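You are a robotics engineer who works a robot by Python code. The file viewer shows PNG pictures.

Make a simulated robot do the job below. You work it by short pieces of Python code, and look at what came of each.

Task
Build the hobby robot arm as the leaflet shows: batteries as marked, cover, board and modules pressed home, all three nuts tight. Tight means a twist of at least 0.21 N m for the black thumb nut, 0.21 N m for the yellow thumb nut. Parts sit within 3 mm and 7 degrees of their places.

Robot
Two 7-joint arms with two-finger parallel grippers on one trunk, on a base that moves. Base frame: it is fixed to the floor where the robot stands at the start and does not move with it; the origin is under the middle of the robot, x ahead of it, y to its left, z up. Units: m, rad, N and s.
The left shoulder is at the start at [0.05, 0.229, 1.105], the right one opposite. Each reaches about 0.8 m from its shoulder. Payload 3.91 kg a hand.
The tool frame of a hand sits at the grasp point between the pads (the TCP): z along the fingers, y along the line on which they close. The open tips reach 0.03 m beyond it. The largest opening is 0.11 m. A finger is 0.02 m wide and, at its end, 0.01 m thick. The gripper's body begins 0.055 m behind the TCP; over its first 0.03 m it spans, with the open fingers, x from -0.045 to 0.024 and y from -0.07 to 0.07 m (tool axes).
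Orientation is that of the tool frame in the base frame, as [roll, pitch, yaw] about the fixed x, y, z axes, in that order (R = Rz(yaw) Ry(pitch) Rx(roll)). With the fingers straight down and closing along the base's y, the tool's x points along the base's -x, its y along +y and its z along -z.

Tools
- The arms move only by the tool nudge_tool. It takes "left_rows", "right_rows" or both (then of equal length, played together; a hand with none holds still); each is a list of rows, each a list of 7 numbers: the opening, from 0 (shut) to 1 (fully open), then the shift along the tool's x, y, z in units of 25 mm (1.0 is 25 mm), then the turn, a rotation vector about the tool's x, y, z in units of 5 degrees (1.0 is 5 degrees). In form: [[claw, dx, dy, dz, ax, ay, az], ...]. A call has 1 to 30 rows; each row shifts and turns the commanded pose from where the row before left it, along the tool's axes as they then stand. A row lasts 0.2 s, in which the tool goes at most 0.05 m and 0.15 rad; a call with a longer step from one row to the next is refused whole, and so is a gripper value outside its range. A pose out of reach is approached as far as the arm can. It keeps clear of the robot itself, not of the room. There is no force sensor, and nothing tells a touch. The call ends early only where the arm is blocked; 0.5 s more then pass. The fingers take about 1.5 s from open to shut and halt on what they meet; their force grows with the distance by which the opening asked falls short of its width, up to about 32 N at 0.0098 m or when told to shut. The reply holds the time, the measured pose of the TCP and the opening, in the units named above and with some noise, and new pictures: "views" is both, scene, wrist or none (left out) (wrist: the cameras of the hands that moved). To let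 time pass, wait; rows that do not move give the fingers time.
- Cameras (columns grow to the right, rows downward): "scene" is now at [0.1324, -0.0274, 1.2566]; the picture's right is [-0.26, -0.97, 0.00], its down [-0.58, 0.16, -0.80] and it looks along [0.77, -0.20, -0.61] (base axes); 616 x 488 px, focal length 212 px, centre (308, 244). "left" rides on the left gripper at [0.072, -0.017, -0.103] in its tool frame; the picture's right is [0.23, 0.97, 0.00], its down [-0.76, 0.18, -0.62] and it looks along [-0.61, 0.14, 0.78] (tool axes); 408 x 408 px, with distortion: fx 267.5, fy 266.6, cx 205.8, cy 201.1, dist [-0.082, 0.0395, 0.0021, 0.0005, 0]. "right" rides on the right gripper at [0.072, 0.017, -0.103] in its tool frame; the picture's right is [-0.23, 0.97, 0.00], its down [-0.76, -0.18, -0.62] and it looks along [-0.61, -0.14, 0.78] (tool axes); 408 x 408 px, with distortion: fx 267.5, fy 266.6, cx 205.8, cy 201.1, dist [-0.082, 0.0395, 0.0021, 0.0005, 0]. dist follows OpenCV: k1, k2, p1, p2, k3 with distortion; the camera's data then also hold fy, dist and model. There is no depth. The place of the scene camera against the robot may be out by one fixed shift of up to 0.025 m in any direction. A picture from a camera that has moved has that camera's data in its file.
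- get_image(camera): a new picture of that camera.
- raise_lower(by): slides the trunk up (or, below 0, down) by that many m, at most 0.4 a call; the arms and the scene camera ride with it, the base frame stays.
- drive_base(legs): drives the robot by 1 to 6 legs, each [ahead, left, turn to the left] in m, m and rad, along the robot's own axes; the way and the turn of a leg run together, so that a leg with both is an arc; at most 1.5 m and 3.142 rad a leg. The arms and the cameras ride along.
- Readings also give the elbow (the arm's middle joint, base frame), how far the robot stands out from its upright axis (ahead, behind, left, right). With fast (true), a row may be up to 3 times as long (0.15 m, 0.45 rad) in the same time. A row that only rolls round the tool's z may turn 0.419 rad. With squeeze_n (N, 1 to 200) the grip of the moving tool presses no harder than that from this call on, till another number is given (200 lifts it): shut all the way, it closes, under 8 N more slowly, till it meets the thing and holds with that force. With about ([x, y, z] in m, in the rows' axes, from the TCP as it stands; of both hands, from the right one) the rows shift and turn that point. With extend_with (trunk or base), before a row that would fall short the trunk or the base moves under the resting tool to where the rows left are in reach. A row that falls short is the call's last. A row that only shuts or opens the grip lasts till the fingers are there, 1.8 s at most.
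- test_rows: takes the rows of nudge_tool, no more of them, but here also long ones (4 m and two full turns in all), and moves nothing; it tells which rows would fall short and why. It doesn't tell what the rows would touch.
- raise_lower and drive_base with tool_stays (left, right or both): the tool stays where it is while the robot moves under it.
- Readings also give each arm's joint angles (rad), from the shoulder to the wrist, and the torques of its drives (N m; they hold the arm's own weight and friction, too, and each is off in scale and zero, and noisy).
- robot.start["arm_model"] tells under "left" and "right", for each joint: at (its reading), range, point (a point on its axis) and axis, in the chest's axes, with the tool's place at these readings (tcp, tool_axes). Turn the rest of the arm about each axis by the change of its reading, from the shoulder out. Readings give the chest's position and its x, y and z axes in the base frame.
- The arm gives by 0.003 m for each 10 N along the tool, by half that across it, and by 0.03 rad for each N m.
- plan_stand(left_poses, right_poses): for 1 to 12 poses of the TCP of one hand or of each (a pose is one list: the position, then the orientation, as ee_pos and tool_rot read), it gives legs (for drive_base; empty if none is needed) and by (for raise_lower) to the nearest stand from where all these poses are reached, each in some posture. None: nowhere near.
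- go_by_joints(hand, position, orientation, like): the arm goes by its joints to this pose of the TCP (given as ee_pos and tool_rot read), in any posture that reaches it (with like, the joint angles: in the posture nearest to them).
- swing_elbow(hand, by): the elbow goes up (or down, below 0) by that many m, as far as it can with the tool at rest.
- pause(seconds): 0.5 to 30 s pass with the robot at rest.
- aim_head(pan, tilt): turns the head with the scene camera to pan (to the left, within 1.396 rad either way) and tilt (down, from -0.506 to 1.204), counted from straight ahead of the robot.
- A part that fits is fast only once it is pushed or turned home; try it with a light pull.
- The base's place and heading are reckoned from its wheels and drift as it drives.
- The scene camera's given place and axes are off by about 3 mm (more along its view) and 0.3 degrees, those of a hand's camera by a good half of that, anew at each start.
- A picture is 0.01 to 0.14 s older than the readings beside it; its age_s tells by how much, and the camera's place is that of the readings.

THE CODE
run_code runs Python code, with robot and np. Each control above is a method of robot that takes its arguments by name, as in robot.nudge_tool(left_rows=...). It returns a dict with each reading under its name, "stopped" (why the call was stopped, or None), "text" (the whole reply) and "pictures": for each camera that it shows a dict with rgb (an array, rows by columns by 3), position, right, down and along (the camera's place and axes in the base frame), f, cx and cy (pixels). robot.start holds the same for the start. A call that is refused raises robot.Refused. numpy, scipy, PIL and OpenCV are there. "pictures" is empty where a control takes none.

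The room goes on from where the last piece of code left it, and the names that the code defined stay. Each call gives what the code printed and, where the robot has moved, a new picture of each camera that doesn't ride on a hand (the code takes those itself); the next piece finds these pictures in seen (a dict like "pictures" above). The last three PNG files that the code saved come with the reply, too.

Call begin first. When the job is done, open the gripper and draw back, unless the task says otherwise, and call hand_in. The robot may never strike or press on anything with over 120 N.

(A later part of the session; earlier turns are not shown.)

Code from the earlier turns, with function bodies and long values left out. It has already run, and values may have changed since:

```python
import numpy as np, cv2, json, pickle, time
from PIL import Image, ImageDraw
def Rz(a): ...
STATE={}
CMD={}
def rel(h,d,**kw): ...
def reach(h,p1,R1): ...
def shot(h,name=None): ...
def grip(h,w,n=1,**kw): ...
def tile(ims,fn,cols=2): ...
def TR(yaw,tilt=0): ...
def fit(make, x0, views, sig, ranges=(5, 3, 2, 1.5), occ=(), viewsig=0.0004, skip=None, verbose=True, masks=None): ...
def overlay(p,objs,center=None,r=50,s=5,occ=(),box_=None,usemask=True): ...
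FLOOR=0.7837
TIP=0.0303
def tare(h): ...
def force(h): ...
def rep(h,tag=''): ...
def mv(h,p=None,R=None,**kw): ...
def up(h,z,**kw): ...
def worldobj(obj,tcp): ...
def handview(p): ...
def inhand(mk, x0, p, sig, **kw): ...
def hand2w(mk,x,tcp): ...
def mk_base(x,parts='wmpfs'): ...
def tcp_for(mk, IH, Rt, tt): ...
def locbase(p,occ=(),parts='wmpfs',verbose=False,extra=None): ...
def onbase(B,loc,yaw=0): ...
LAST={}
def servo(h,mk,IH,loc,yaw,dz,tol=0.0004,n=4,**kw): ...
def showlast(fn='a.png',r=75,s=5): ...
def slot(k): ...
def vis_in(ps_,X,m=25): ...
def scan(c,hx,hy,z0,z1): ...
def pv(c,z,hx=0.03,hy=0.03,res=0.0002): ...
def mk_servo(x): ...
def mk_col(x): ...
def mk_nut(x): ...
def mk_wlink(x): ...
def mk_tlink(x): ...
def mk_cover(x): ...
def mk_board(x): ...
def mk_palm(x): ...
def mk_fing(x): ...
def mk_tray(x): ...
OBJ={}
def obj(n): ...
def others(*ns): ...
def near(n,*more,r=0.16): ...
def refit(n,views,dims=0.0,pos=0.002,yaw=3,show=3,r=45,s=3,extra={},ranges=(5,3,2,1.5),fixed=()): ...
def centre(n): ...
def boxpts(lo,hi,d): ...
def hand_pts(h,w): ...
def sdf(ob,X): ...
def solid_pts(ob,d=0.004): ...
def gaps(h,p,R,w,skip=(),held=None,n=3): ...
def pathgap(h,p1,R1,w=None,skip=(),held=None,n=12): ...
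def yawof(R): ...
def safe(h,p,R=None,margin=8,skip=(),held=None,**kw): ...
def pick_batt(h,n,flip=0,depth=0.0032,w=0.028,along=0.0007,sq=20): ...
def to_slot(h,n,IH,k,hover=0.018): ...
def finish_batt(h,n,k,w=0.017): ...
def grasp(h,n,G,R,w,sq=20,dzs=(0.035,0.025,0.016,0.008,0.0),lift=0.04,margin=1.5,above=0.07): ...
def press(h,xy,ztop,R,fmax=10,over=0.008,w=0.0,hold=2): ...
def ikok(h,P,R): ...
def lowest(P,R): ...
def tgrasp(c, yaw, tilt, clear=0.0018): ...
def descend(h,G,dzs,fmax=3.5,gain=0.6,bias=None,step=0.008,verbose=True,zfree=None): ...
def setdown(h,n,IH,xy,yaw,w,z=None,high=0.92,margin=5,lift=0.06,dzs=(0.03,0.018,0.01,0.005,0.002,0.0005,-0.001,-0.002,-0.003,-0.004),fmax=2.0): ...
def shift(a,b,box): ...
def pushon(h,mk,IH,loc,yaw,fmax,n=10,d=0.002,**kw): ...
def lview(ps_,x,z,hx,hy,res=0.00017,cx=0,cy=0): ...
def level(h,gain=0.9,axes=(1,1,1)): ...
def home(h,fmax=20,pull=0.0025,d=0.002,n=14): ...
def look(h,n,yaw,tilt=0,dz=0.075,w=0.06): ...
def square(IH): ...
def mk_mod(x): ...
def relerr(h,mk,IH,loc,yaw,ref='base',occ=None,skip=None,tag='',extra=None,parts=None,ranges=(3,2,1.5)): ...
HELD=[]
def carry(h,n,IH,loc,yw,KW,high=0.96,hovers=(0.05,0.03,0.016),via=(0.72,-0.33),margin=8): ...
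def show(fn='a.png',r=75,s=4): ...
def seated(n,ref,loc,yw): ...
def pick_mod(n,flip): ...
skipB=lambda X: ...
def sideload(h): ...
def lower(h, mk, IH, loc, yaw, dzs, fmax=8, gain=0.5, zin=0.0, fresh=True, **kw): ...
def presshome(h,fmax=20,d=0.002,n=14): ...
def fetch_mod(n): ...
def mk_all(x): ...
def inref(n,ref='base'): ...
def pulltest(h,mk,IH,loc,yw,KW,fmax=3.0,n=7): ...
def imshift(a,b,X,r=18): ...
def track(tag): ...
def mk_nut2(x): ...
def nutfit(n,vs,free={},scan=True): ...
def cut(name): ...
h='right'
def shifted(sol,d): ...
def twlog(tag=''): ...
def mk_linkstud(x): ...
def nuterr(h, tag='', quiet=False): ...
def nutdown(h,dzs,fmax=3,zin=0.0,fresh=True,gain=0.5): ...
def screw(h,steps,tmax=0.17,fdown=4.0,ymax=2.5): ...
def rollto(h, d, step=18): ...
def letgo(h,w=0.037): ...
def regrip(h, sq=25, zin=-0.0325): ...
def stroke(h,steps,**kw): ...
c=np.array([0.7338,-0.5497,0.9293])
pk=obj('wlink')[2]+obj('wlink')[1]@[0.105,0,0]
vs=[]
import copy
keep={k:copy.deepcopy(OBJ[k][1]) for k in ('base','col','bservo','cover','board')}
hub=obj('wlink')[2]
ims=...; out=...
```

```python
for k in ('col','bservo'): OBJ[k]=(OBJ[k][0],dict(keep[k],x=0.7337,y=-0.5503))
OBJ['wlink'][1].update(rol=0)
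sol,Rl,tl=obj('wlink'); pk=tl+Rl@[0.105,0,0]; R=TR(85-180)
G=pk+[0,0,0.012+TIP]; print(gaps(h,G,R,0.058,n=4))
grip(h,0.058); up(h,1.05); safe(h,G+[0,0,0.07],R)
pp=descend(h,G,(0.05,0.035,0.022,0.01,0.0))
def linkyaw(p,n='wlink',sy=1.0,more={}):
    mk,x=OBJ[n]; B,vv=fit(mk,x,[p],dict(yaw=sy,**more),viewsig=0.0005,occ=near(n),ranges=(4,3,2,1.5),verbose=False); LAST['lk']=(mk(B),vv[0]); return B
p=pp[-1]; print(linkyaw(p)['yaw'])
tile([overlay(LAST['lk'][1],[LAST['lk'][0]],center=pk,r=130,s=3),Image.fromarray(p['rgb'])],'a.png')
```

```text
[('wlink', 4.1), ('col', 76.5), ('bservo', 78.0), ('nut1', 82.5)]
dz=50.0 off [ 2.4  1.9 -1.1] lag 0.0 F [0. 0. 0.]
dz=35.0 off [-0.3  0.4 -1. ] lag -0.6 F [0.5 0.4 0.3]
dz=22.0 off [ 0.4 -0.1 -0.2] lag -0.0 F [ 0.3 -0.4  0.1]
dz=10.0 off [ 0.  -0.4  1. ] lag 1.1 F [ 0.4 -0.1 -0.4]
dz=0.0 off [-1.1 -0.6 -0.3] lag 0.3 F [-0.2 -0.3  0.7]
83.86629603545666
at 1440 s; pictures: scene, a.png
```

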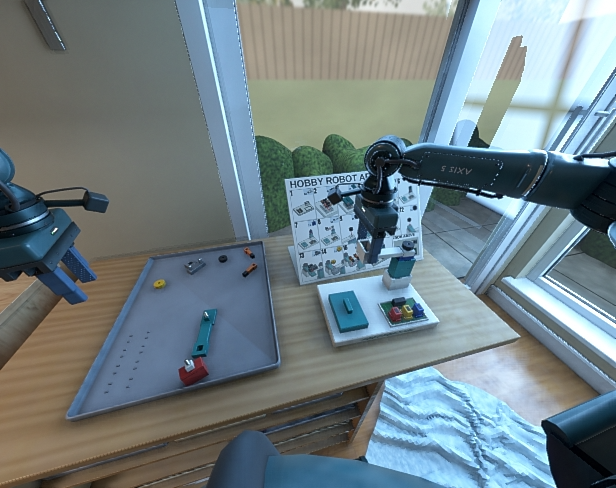

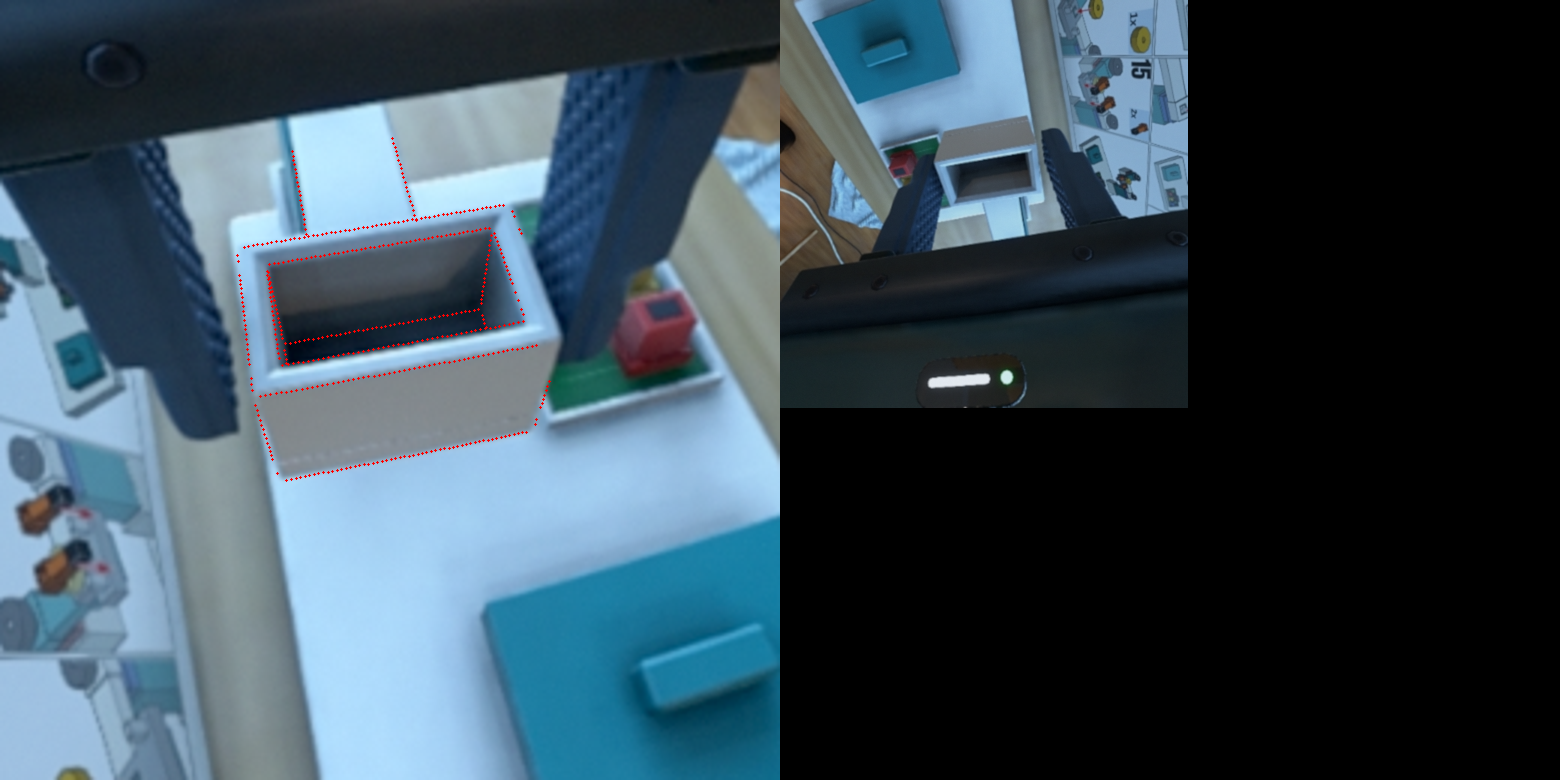

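```python
tare(h); u=Rz(85)@[0,1,0]; p00=CMD[h][0].copy()
for k in range(1,9):
    mv(h,p00+u*0.0013*k,hold=1); p=shot(h); B=linkyaw(p); OBJ['wlink'][1]['yaw']=B['yaw']; F=force(h)
    print(k,'moved',round((p['tcp'][0]-pp[-1]['tcp'][0])@u*1000,1),'yaw',round(B['yaw'],2),'F',F.round(1))
    if F@u>3.5 or B['yaw']>86.6: break
tile([overlay(LAST['lk'][1],[LAST['lk'][0]],center=pk,r=130,s=3)],'a.png')
```

```text
1 moved 0.1 yaw 83.53 F [0.1 0.2 0.1]
2 moved 0.9 yaw 83.49 F [ 0.1  0.5 -0.5]
3 moved 1.0 yaw 83.32 F [ 0.   0.2 -0.4]
4 moved 3.5 yaw 83.59 F [-0.   0.1 -0.2]
5 moved 4.8 yaw 84.05 F [ 0.  -0.1  0. ]
6 moved 5.2 yaw 84.4 F [-0.3  0.3 -0.3]
7 moved 6.4 yaw 84.96 F [-1.7  0.5 -1. ]
8 moved 8.2 yaw 85.83 F [-2.   0.4  0. ]
at 1444 s; pictures: scene, a.png
```

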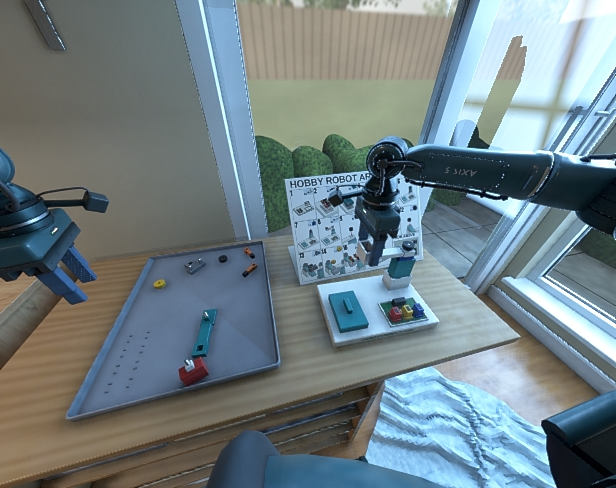

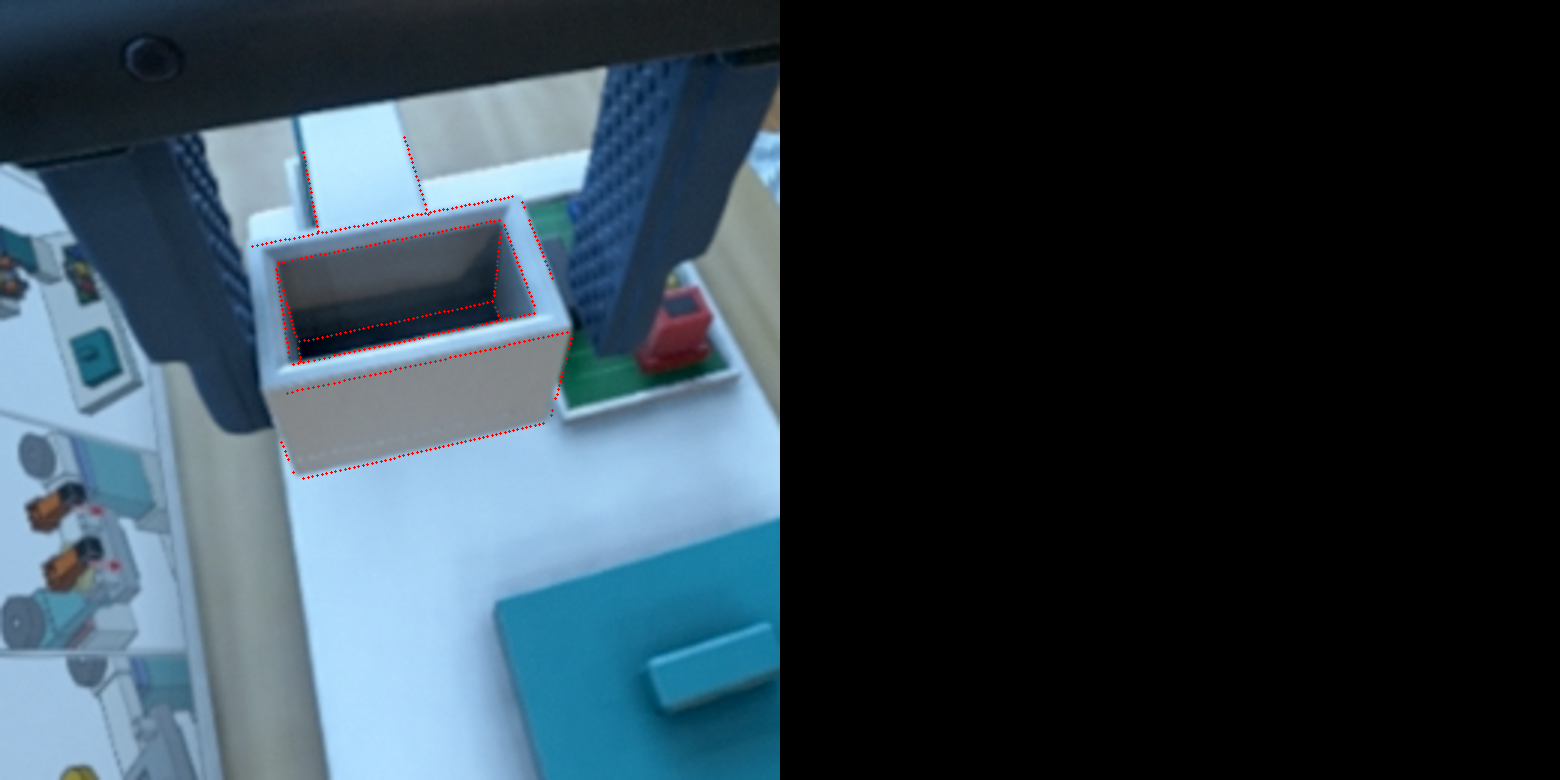

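```python
mv(h,p00+u*0.003,hold=2); p=shot(h); B=linkyaw(p); print('after',B['yaw'],force(h).round(1)); OBJ['wlink'][1]['yaw']=B['yaw']
up(h,1.04,step=0.012); vs=[shot(h)]
for yw,d in [(-183.67,[0,0,0.085]),(-273.67,[0,0.01,0.085])]:
    up(h,1.05); safe(h,hub+d+[0,0,0.03],TR(yw)); vs.append(shot(h)); mv(h,hub+d); vs.append(shot(h))
keep={k:copy.deepcopy(OBJ[k][1]) for k in ('base','col','bservo','cover','board')}
out=[]
for n_,ex in (('base',{}),('col',dict(pit=1,rol=1)),('bservo',dict(pit=1,rol=1)),('wlink',dict(z=.001,pit=1,rol=1))):
    ims=refit(n_,vs,r=70,s=3,show=5,extra=ex)
    if n_ in('wlink','bservo'): out+=ims[2:5]
for k in keep: OBJ[k]=(OBJ[k][0],keep[k])
tile(out,'a.png',3)
```

```text
after 85.01514371111904 [ 0.9  0.6 -1.2]
base 5 fit n=2802 med|r|=0.48 px  x=694.79(0.19), y=-464.01(0.19), yaw=-3.63(0.04)
col 5 fit n=278 med|r|=0.14 px  x=734.22(0.72), y=-549.94(0.69), yaw=86.45(0.33), pit=0.08(0.40), rol=-0.61(0.43)
bservo 5 fit n=192 med|r|=0.24 px  x=733.81(0.78), y=-549.88(0.45), yaw=86.20(1.14), pit=0.29(0.39), rol=-0.37(0.64)
wlink 5 fit n=1477 med|r|=0.34 px  x=733.44(0.20), y=-549.76(0.20), yaw=84.76(0.07), z=916.25(0.33), pit=0.81(0.14), rol=-0.30(0.22)
at 1456 s; pictures: scene, a.png
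```

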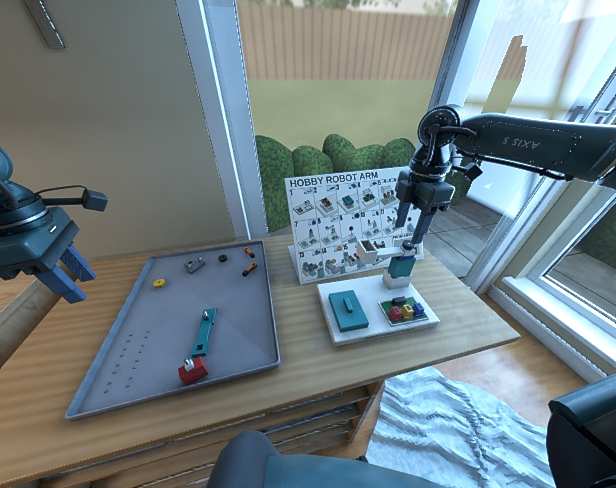

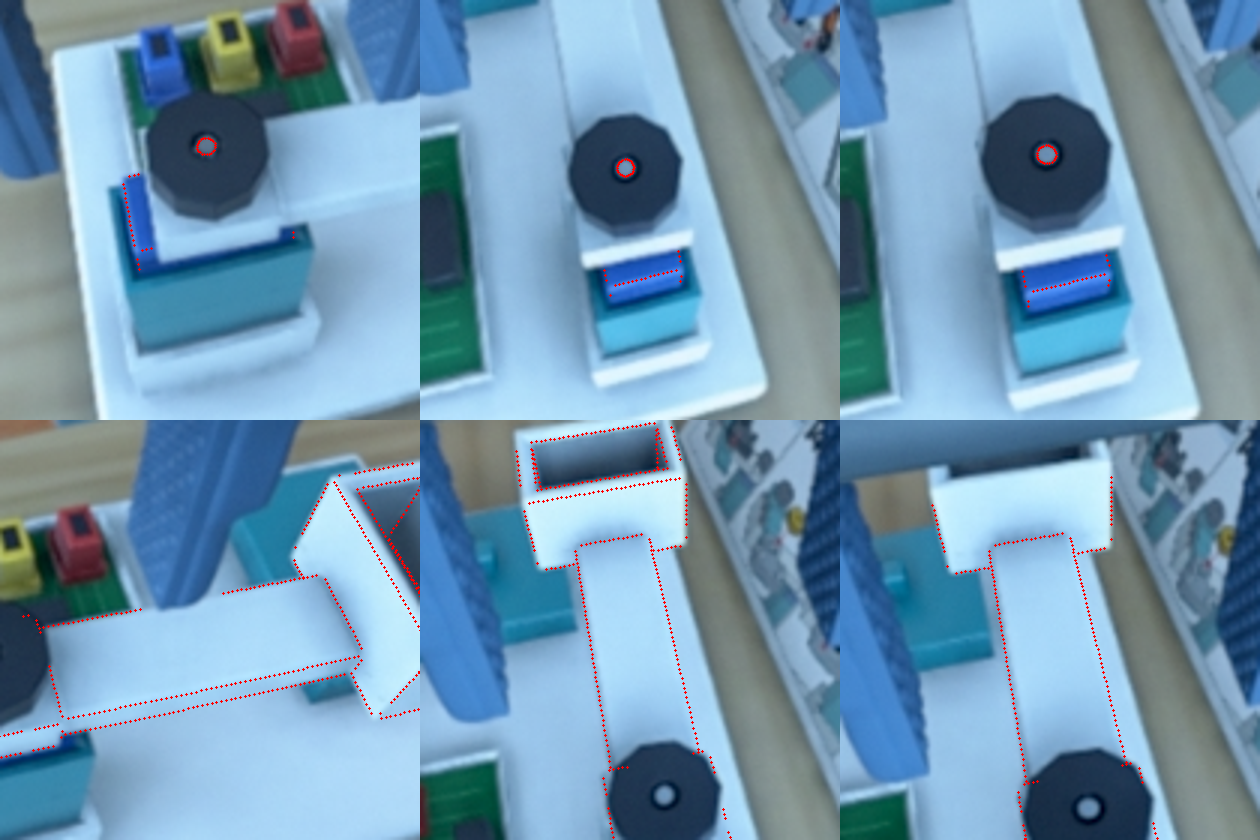

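```python
xb=OBJ['bservo'][1]; OBJ['rservo'][1].update({k:xb[k] for k in('lx','ly','h','ox','b','hb','hs','rs')})
up(h,1.05); safe(h,[0.66,-0.33,1.03],TR(-150)); grip(h,0.04)
x=OBJ['rservo'][1]; c=np.array([x['x'],x['y'],FLOOR]); R=TR(x['yaw']-180)
print(STATE['left_ee_pos'])
safe(h,c+[0,0,0.17],R); pa=shot(h); mv(h,c+[0,0,0.125]); pb=shot(h)
tile(refit('rservo',[pa,pb],r=55,s=5,show=2)+[Image.fromarray(pb['rgb'])],'a.png',3)
G=c+[0,0,0.0424-0.011+TIP]; print(gaps(h,G,R,0.034,n=4),reach(h,G,R))
```

```text
[0.7434, 0.1009, 0.9929]
rservo 2 fit n=351 med|r|=0.30 px  x=631.84(0.29), y=-44.71(0.31), yaw=109.85(0.41)
[('rservo', 7.3), ('tray', 16.7), ('tlink', 20.8), ('floor', 31.4)] True
at 1467 s; pictures: scene, a.png
```

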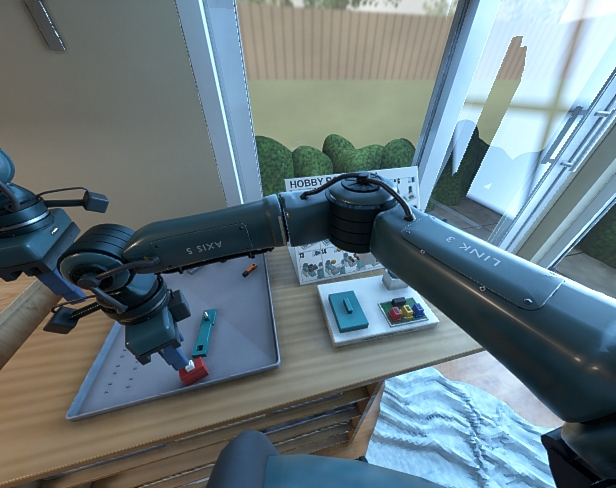

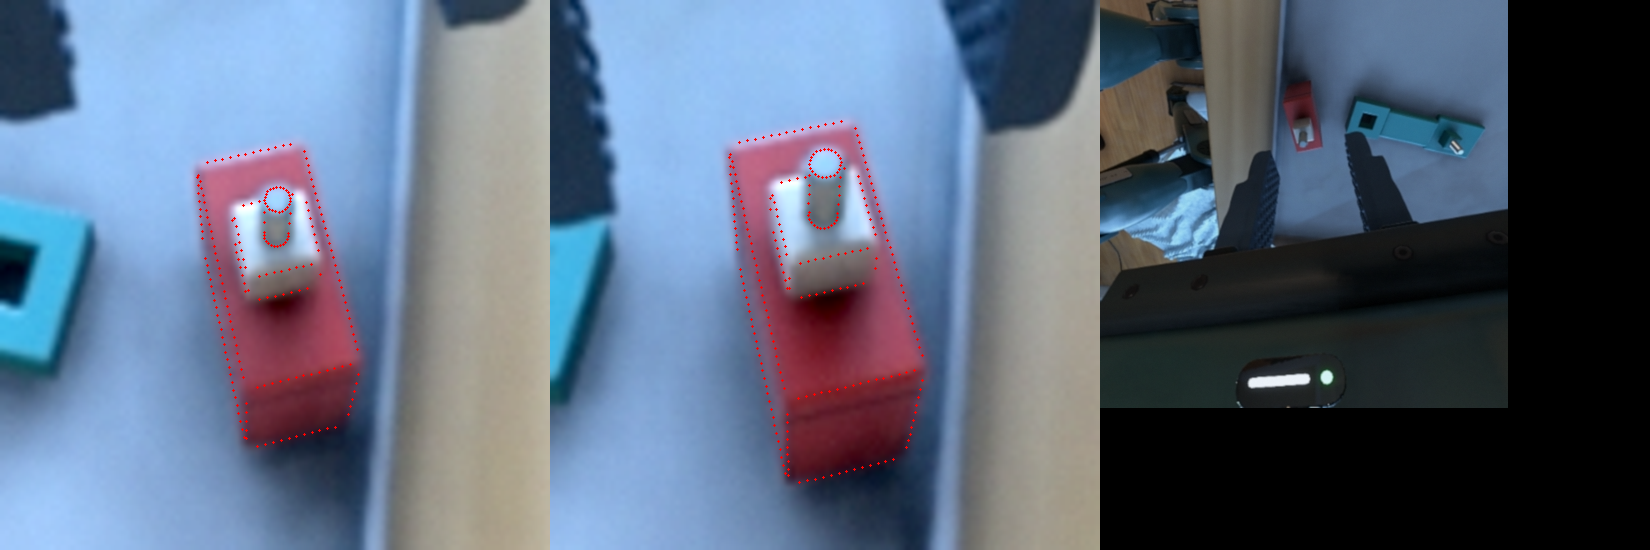

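```python
x=OBJ['rservo'][1]; c=np.array([x['x'],x['y'],FLOOR]); R=TR(x['yaw']-180); G=c+[0,0,0.0424-0.0105+TIP]
IHr=grasp(h,'rservo',G,R,0.034,sq=25,above=0.055,lift=0.05)
p=rep(h); up(h,0.95); p2=rep(h)
IHr2,q=inhand(mk_servo,IHr,[p,p2],dict(x=.001,y=.001,z=.001,yaw=1,pit=1,rol=1))
IHr3,q=inhand(mk_servo,square(IHr),[p,p2],dict(x=.001,z=.0004))
tile([overlay(q,[mk_servo(IHr2)],center=mk_servo(IHr2)[2]+[0,0,0.04],r=70,s=4),overlay(q,[mk_servo(IHr3)],center=mk_servo(IHr2)[2]+[0,0,0.04],r=70,s=4)],'a.png')
```

```text
gaps [('rservo', 7.4), ('tray', 17.2), ('tlink', 21.1), ('floor', 31.9)]
dz=35.0 off [ 4.5  1.6 -3.4] lag 0.0 F [0. 0. 0.]
dz=25.0 off [ 0.2  0.5 -2.3] lag -0.9 F [ 0.2 -0.7  0.1]
dz=16.0 off [0.6 1.4 0.2] lag 0.7 F [-0.1 -0.3 -0.9]
dz=8.0 off [ 0.4  1.1 -0.4] lag -0.5 F [-0.3 -0.1  0.3]
dz=0.0 off [ 0.5 -0.4 -0.4] lag -0.5 F [-0.2 -0.   0.2]
closed 0.0189
expected in hand [ -0.8   0.3 -61.8] [  -0.5   -0.  -179.7]
 right tcp [632.5 -46.  895.7] err [ 3.7  1.5 -3.8] rot [-0.08  0.44 -0.27] open 18.9 F [ 0.2 -0.6  1.5]
 right tcp [634.1 -46.  945.8] err [ 5.3  1.5 -4.2] rot [-0.24  0.5  -0.24] open 18.9 F [ 0.4 -1.3  2.3]
fit n=290 med|r|=0.35 px  x=-0.66(0.19), y=0.41(0.27), z=-60.77(0.54), yaw=-180.12(0.49), pit=0.91(0.25), rol=-0.24(0.25)
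fit n=292 med|r|=0.52 px  x=-0.69(0.16), z=-61.98(0.24)
at 1475 s; pictures: scene, a.png
```

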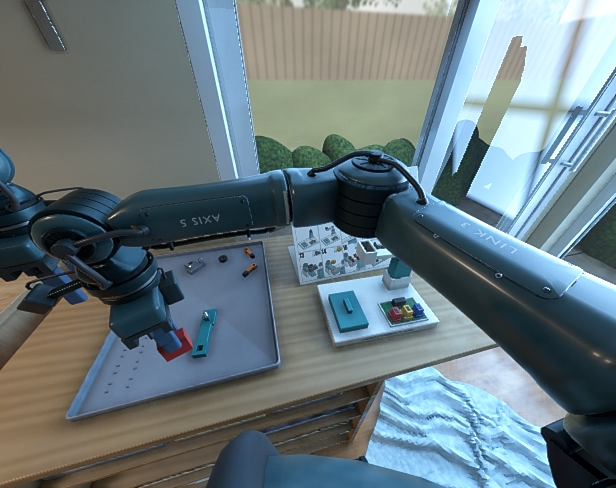

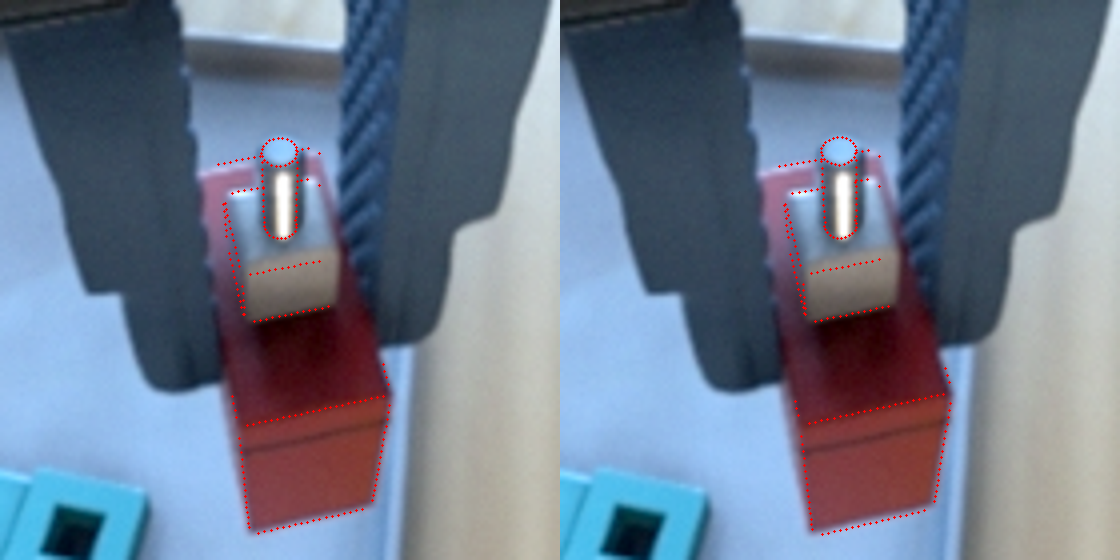

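```python
IHr=dict(IHr3,x=-0.0007,z=-0.0617)
OBJ['wlink'][1].update(pit=0.5,rol=0,z=0.9158,yaw=84.85,x=0.7337,y=-0.5501)
KW=dict(ref='wlink',occ=[obj('nut1'),obj('base')])
loc=(0.105,0,0.0078)
carry(h,'rservo',IHr,loc,90,KW,high=1.07,hovers=(0.065,0.048,0.038),via=(0.68,-0.30))
print(STATE['right_joint angles'])
show(r=90)
```

```text
target [ 0.7439 -0.445   0.9844] -5.2 [('wlink', 4.6), ('nut1', 70.0), ('bservo', 73.8), ('col', 79.1)]
 part-target [ 3.02  3.36 62.29] deg [-0.36  0.17 -0.18] | ref d -0.9 -0.3 -0.2 -0.13 | tcp-cmd [ 2.7  3.2 -2.9] F [ 0.6 -0.2  0.3]
 part-target [ 1.57  1.01 47.  ] deg [-0.39  0.11 -0.17] | ref d 0.4 -0.3 0.3 -0.10 | tcp-cmd [ 3.9  2.6 -2. ] F [ 0.3 -0.1  1.6]
 part-target [ 0.46  1.37 36.22] deg [-0.29  0.13 -0.13] | ref d -0.3 0.0 -0.0 -0.13 | tcp-cmd [ 3.1  3.7 -3.6] F [ 0.2 -0.2  0.9]
[1.817, 0.855, -1.574, 1.676, -1.396, 1.747, -2.217]
at 1483 s; pictures: scene, a.png
```

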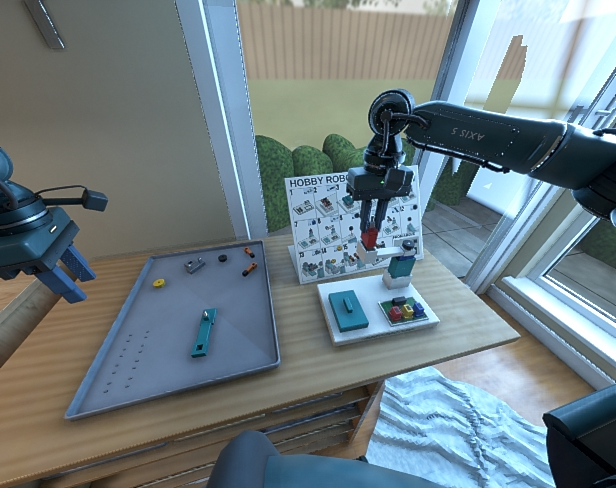

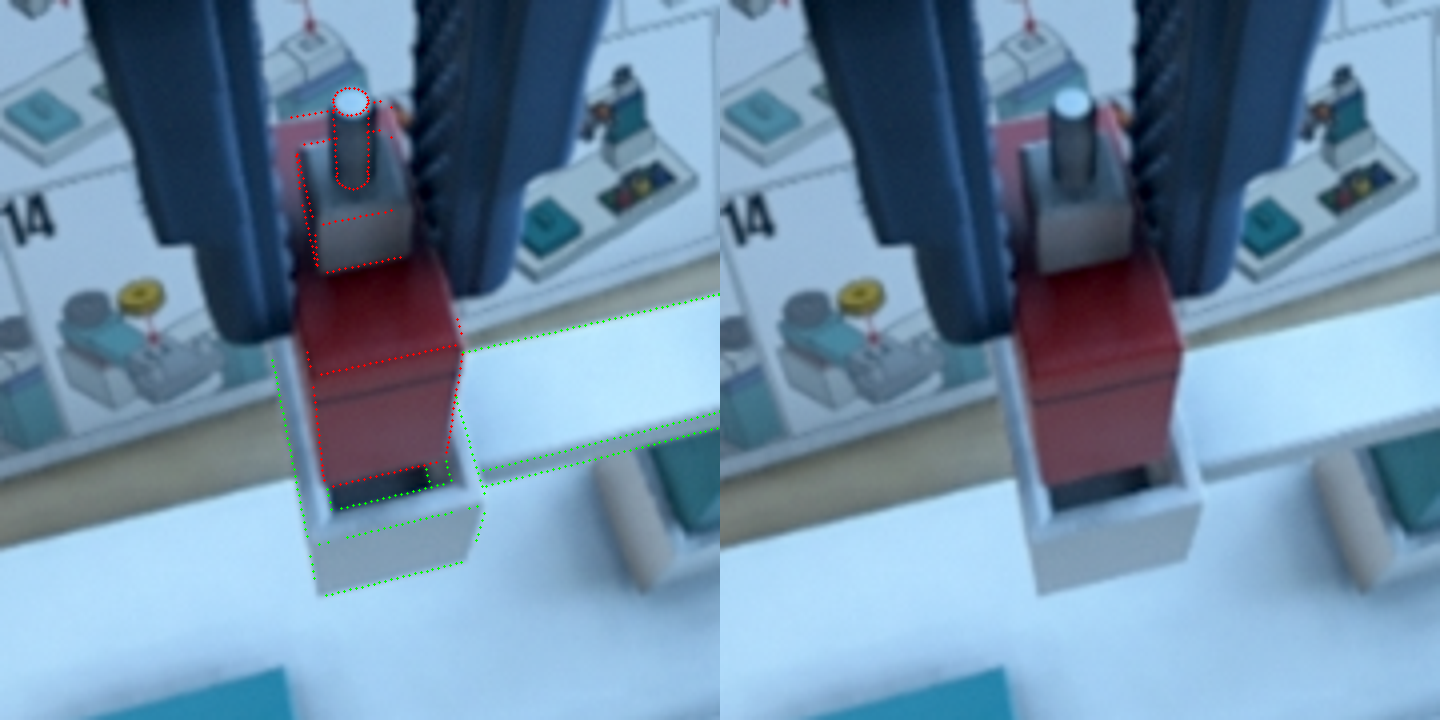

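```python
e=lower(h,mk_servo,IHr,loc,90,[0.035,0.033,0.031,0.0295,0.028,0.0265,0.025,0.023,0.020],fmax=2.0,zin=0.0265,**KW)
show(r=80,s=4)
```

```text
part-target [ 0.46  1.4  36.24] deg [-0.29  0.13 -0.14] | ref d -0.3 -0.0 -0.0 -0.13 | tcp-cmd [ 3.1  3.7 -3.6] F [ 0.2 -0.2  0.9]
dz=35.0 part-target [ 0.08  0.53 35.34] deg [-0.32  0.15 -0.14] | ref d 0.7 0.1 0.2 -0.13 | tcp-cmd [ 3.9  3.6 -3.1] F [ 0.4  0.1 -0.5]
dz=33.0 part-target [ 0.42 -1.12 33.2 ] deg [-0.36  0.16 -0.18] | ref d 0.3 0.4 -0.1 -0.10 | tcp-cmd [ 3.7  2.6 -3.5] F [-0.2  0.1 -0.2]
dz=31.0 part-target [ 0.55 -0.   31.41] deg [-0.34  0.16 -0.15] | ref d -0.4 0.3 0.2 -0.11 | tcp-cmd [ 3.4  3.  -3. ] F [ 0.2 -0.1 -0.7]
dz=29.5 part-target [-0.6  -0.32 29.71] deg [-0.37  0.14 -0.13] | ref d 0.1 -0.6 -0.0 -0.12 | tcp-cmd [ 3.   1.9 -3.5] F [ 0.2  0.4 -0.3]
dz=28.0 part-target [-0.35 -0.31 28.17] deg [-0.33  0.16 -0.12] | ref d 0.5 -0.3 -0.4 -0.14 | tcp-cmd [ 3.4  2.2 -3.9] F [-0.1  0.3  0.2]
dz=26.5 part-target [-0.21 -0.34 26.29] deg [-0.3   0.17 -0.11] | ref d -0.2 -0.7 -0.6 -0.17 | tcp-cmd [ 2.7  1.7 -4.4] F [-0.3 -0.  -0.6]
dz=25.0 part-target [-0.37 -0.03 25.58] deg [-0.3   0.1  -0.11] | ref d 0.9 0.1 0.1 -0.16 | tcp-cmd [ 3.6  2.8 -2.9] F [-0.  -0.3 -0.6]
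dz=23.0 part-target [-0.15 -0.07 24.71] deg [-0.11  0.01 -0.11] | ref d -0.8 0.2 -0.0 -0.11 | tcp-cmd [ 1.9  2.7 -2. ] F [-0.5 -2.6 -3.1]
at 1488 s; pictures: scene, a.png
```

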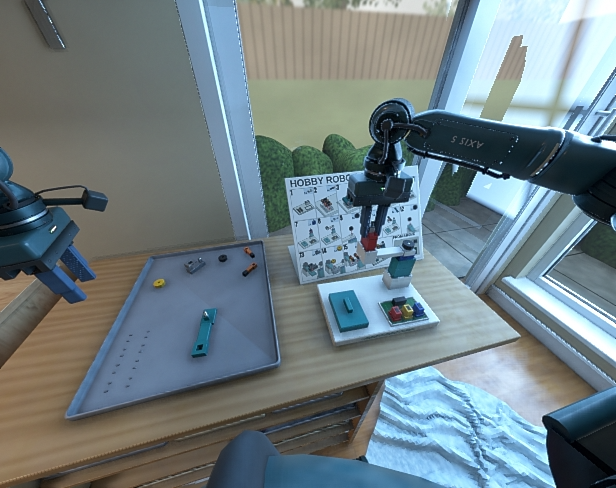

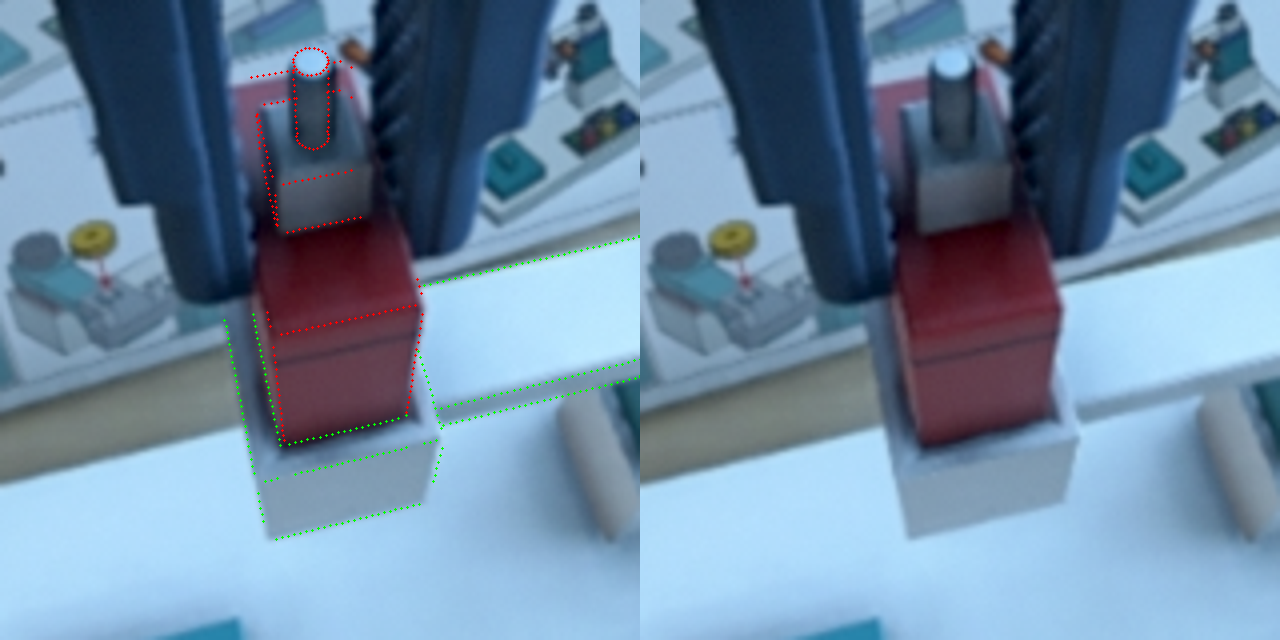

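```python
rel(h,[0,0.0007,0.0005],quiet=True,hold=2); relerr(h,mk_servo,IHr,loc,90,**KW)
e=lower(h,mk_servo,IHr,loc,90,[0.0235,0.022,0.020,0.017,0.014],fmax=2.0,zin=0.0265,fresh=False,**KW)
show(r=80,s=4)
```

```text
part-target [-0.51 -0.02 24.03] deg [-0.38  0.25 -0.11] | ref d -0.2 -0.2 -0.1 -0.17 | tcp-cmd [ 2.5  1.9 -3.2] F [0.1 0.3 1. ]
 part-target [-0.51 -0.01 24.03] deg [-0.38  0.25 -0.11] | ref d -0.3 -0.2 -0.1 -0.17 | tcp-cmd [ 2.5  1.9 -3.2] F [0.1 0.3 1. ]
dz=23.5 part-target [-0.36  0.12 24.25] deg [-0.37  0.17 -0.12] | ref d -0.2 -0.2 -0.1 -0.16 | tcp-cmd [ 2.6  2.  -3. ] F [-0.   0.3  0.8]
dz=22.0 part-target [-0.31  0.15 22.21] deg [-0.36  0.17 -0.11] | ref d 0.1 -0.9 -0.1 -0.17 | tcp-cmd [ 2.9  1.3 -3.5] F [-0.4  0.2 -0.9]
dz=20.0 part-target [-0.49 -0.19 20.1 ] deg [-0.28  0.21 -0.19] | ref d -0.4 1.1 -0.3 -0.10 | tcp-cmd [ 2.1  2.9 -3.8] F [ 0.5  0.1 -0.5]
dz=17.0 part-target [-0.41  0.14 16.55] deg [-0.42  0.31 -0.13] | ref d -0.1 1.4 -0.2 -0.10 | tcp-cmd [ 2.6  3.7 -4.2] F [-0.1  0.5  0.4]
dz=14.0 part-target [-0.38  0.07 13.89] deg [-0.38  0.24 -0.17] | ref d 0.2 1.0 -0.2 -0.10 | tcp-cmd [ 2.9  3.2 -3.9] F [ 0.1  0.3 -0.6]
at 1491 s; pictures: scene, a.png
```

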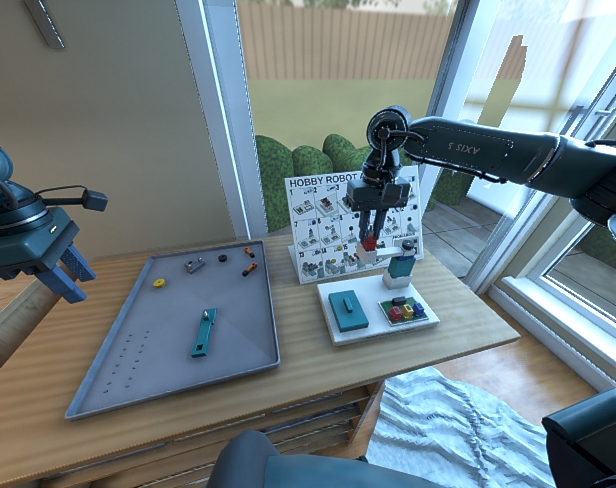

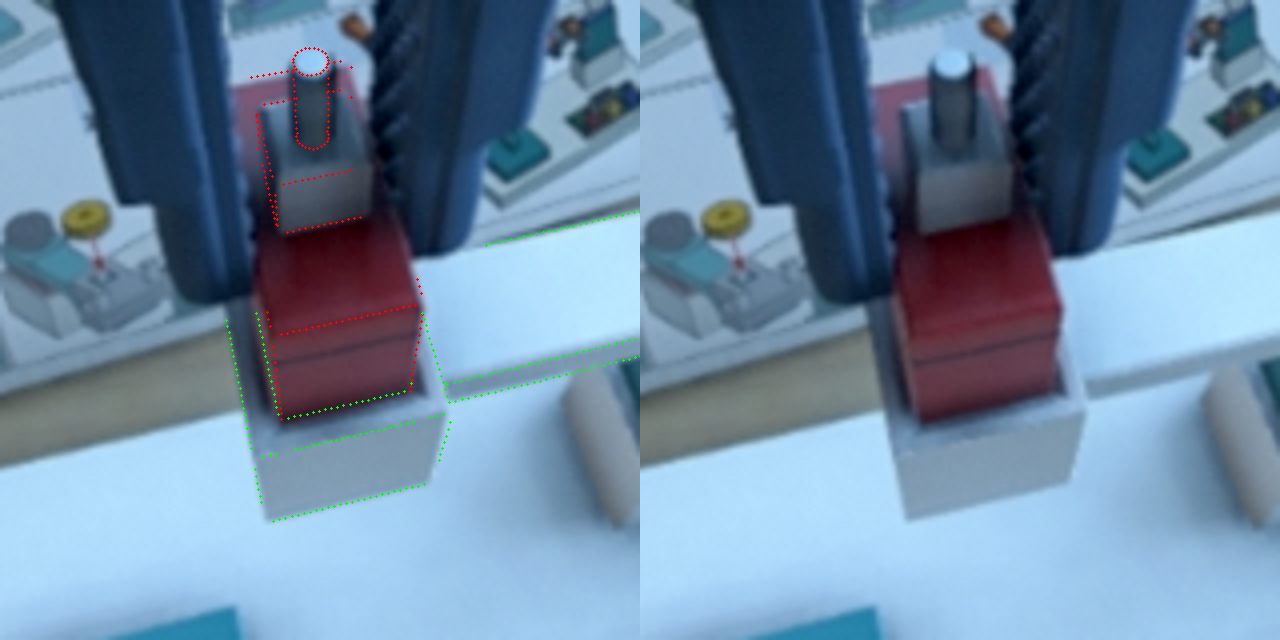

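```python
e=lower(h,mk_servo,IHr,loc,90,[0.011,0.008,0.005,0.003,0.0015,0.0,-0.0015,-0.003,-0.0045,-0.006],fmax=3.0,zin=0.0265,fresh=False,**KW)
show(r=80,s=4)
```

```text
part-target [-0.38  0.08 13.88] deg [-0.38  0.24 -0.17] | ref d 0.2 1.0 -0.2 -0.09 | tcp-cmd [ 2.9  3.2 -3.9] F [ 0.1  0.3 -0.6]
dz=11.0 part-target [-0.64 -0.1  10.72] deg [-0.34  0.17 -0.16] | ref d -0.6 0.3 -0.2 -0.12 | tcp-cmd [ 1.8  2.3 -4.1] F [-0.2 -0.3 -0.2]
dz=8.0 part-target [-0.52 -0.29  8.44] deg [-0.3   0.19 -0.16] | ref d -0.3 0.9 -0.2 -0.10 | tcp-cmd [ 2.2  2.7 -3.4] F [-0.  -0.2 -0.6]
dz=5.0 part-target [-0.67 -0.05  5.49] deg [-0.34  0.14 -0.16] | ref d 1.2 -0.8 0.1 -0.12 | tcp-cmd [ 3.5  1.3 -3.1] F [-0.4  0.3 -0.5]
dz=3.0 part-target [-0.53 -0.27  3.38] deg [-0.38  0.18 -0.18] | ref d -0.3 0.1 -0.1 -0.09 | tcp-cmd [ 2.1  2.  -3.3] F [-0.1 -0.  -0.4]
dz=1.5 part-target [-0.61 -0.15  2.14] deg [-0.44  0.23 -0.19] | ref d -0.3 0.2 -0.0 -0.09 | tcp-cmd [ 2.2  2.3 -3. ] F [-0.3 -0.3  0. ]
dz=0.0 part-target [-0.37 -0.6  -0.55] deg [-0.34  0.2  -0.15] | ref d -0.7 0.2 -0.2 -0.09 | tcp-cmd [ 1.9  1.6 -4.4] F [-0.7 -0.7 -0.4]
dz=-1.5 part-target [-0.47 -0.59 -0.52] deg [-0.22  0.14 -0.06] | ref d -0.6 0.1 -0.3 -0.07 | tcp-cmd [ 1.8  1.5 -2.9] F [-0.5 -1.7 -2.5]
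dz=-3.0 part-target [-0.53 -0.18 -0.52] deg [-0.28  0.02 -0.05] | ref d 0.5 0.7 -0.2 -0.04 | tcp-cmd [ 2.7  2.2 -1.3] F [-0.5 -1.5 -3.6]
at 1495 s; pictures: scene, a.png
```

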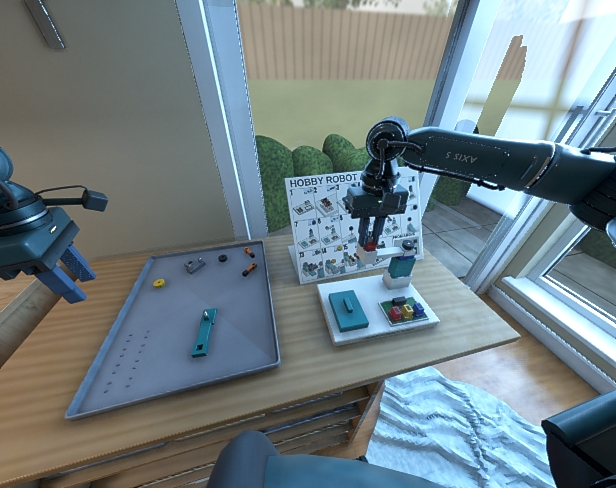

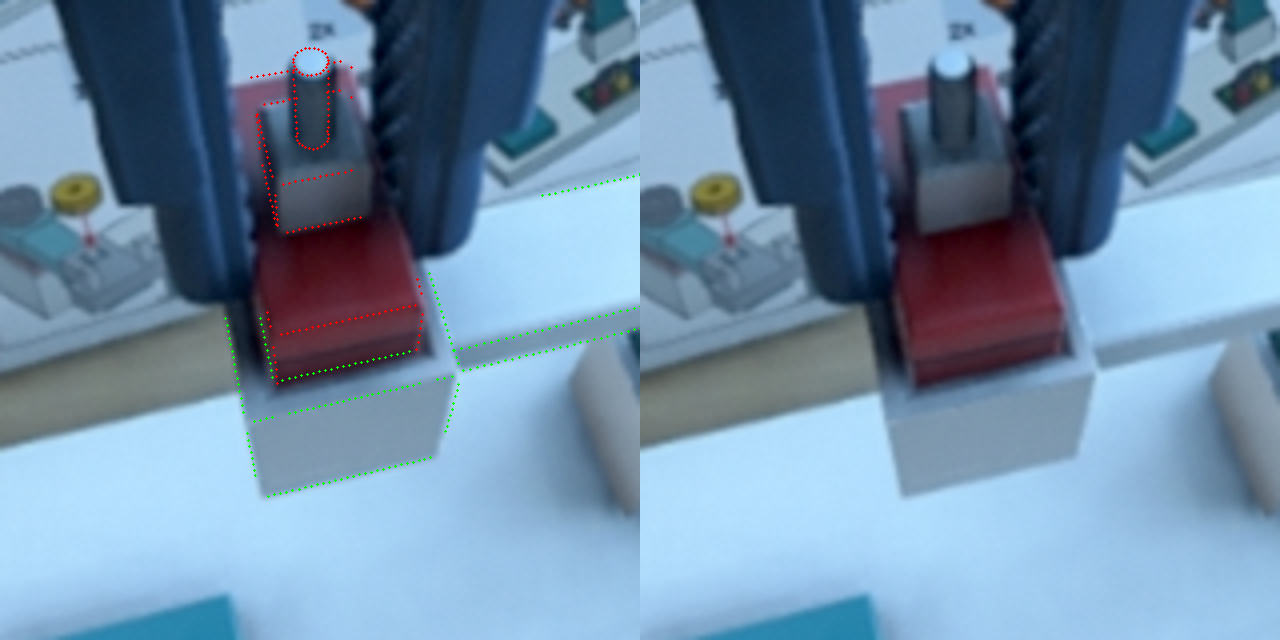

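```python
rel(h,[0,0,0.0015],quiet=True,hold=1); pg=shot(h); grip(h,0.034,2); po=shot(h)
seated('rservo','wlink',(0.105,0,0.0073),90)
up(h,CMD[h][0][2]+0.045,step=0.01); vs=[shot(h)]; grip(h,0.06)
c=obj('rservo')[2]
for yw in (-95,-185):
    safe(h,c+[0,0,0.135],TR(yw)); vs.append(shot(h))
ims=refit('wlink',vs,r=110,s=3,show=0,extra=dict(z=.0005,pit=1,rol=1))
ims=refit('rservo',vs,r=60,s=4,show=3,extra=dict(z=.001,pit=1,rol=1))
print(inref('rservo','wlink'))
tile(ims,'a.png',3)
```

```text
wlink 3 fit n=771 med|r|=0.24 px  x=733.39(0.26), y=-549.06(0.27), yaw=84.79(0.09), z=915.94(0.30), pit=0.55(0.19), rol=0.15(0.30)
rservo 3 fit n=425 med|r|=0.43 px  x=742.81(0.40), y=-444.60(0.40), yaw=173.90(0.43), z=920.97(0.49), pit=-0.29(0.37), rol=-0.02(0.36)
[('b', array([ 0.0953, -0.0195,  0.006 ]), array([0.1144, 0.0197, 0.0485])), ('b', array([ 0.0988, -0.0059,  0.0485]), array([0.1109, 0.0062, 0.0604])), ('c', array([0.1048, 0.0001, 0.0604]), array([0.1048, 0.0001, 0.0754]), np.float64(0.0019792042992077294))]
at 1505 s; pictures: scene, a.png
```

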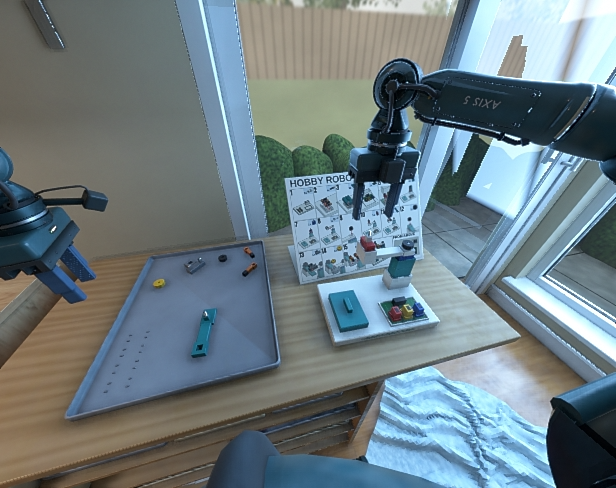

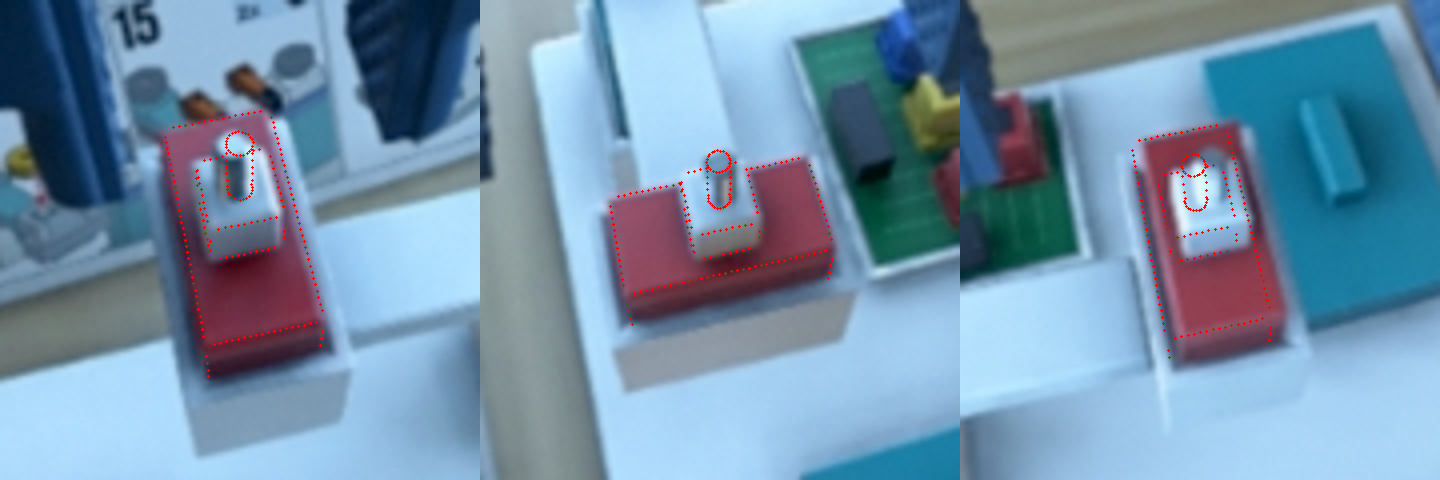

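```python
OBJ['rservo'][1].update(z=0.9220,pit=0,rol=0,yaw=174.6)
up(h,1.08); safe(h,[0.66,-0.30,1.06],TR(-90)); grip(h,0.044)
x=OBJ['tlink'][1]; c=np.array([x['x'],x['y'],FLOOR]); R=TR(x['yaw'])
safe(h,c+[0.03,0,0.13],R,hold=2); pa=shot(h); mv(h,c+[0.0,0,0.095],hold=2); pb=shot(h); print(STATE['right_joint angles'])
tile(refit('tlink',[pa,pb],r=110,s=3,show=2,dims=0.0007)+[Image.fromarray(pb['rgb'])],'a.png',3)
G=c+[0,0,0.002+TIP]; print(gaps(h,G,R,0.044,n=4),reach(h,G,R))
```

```text
[1.536, -0.239, -1.688, 1.162, -1.553, 1.463, -1.635]
tlink 2 fit n=635 med|r|=0.21 px  x=684.37(0.32), y=-46.32(0.30), yaw=-5.97(0.10), hub=28.03(0.18), hole=12.23(0.19), hh=12.90(0.45), bw=22.40(0.18), bh=10.21(0.53), p0=59.74(0.37), p1=104.53(0.43), pw=30.68(0.23), ph=5.46(0.48), d=75.38(0.33), b=11.19(0.37), hb=18.90(0.47), hs=30.73(0.47), rs=1.21(0.16)
[('floor', 2.0), ('tlink', 7.0), ('tray', 58.3), ('fing2', 180.7)] True
at 1515 s; pictures: scene, a.png
```

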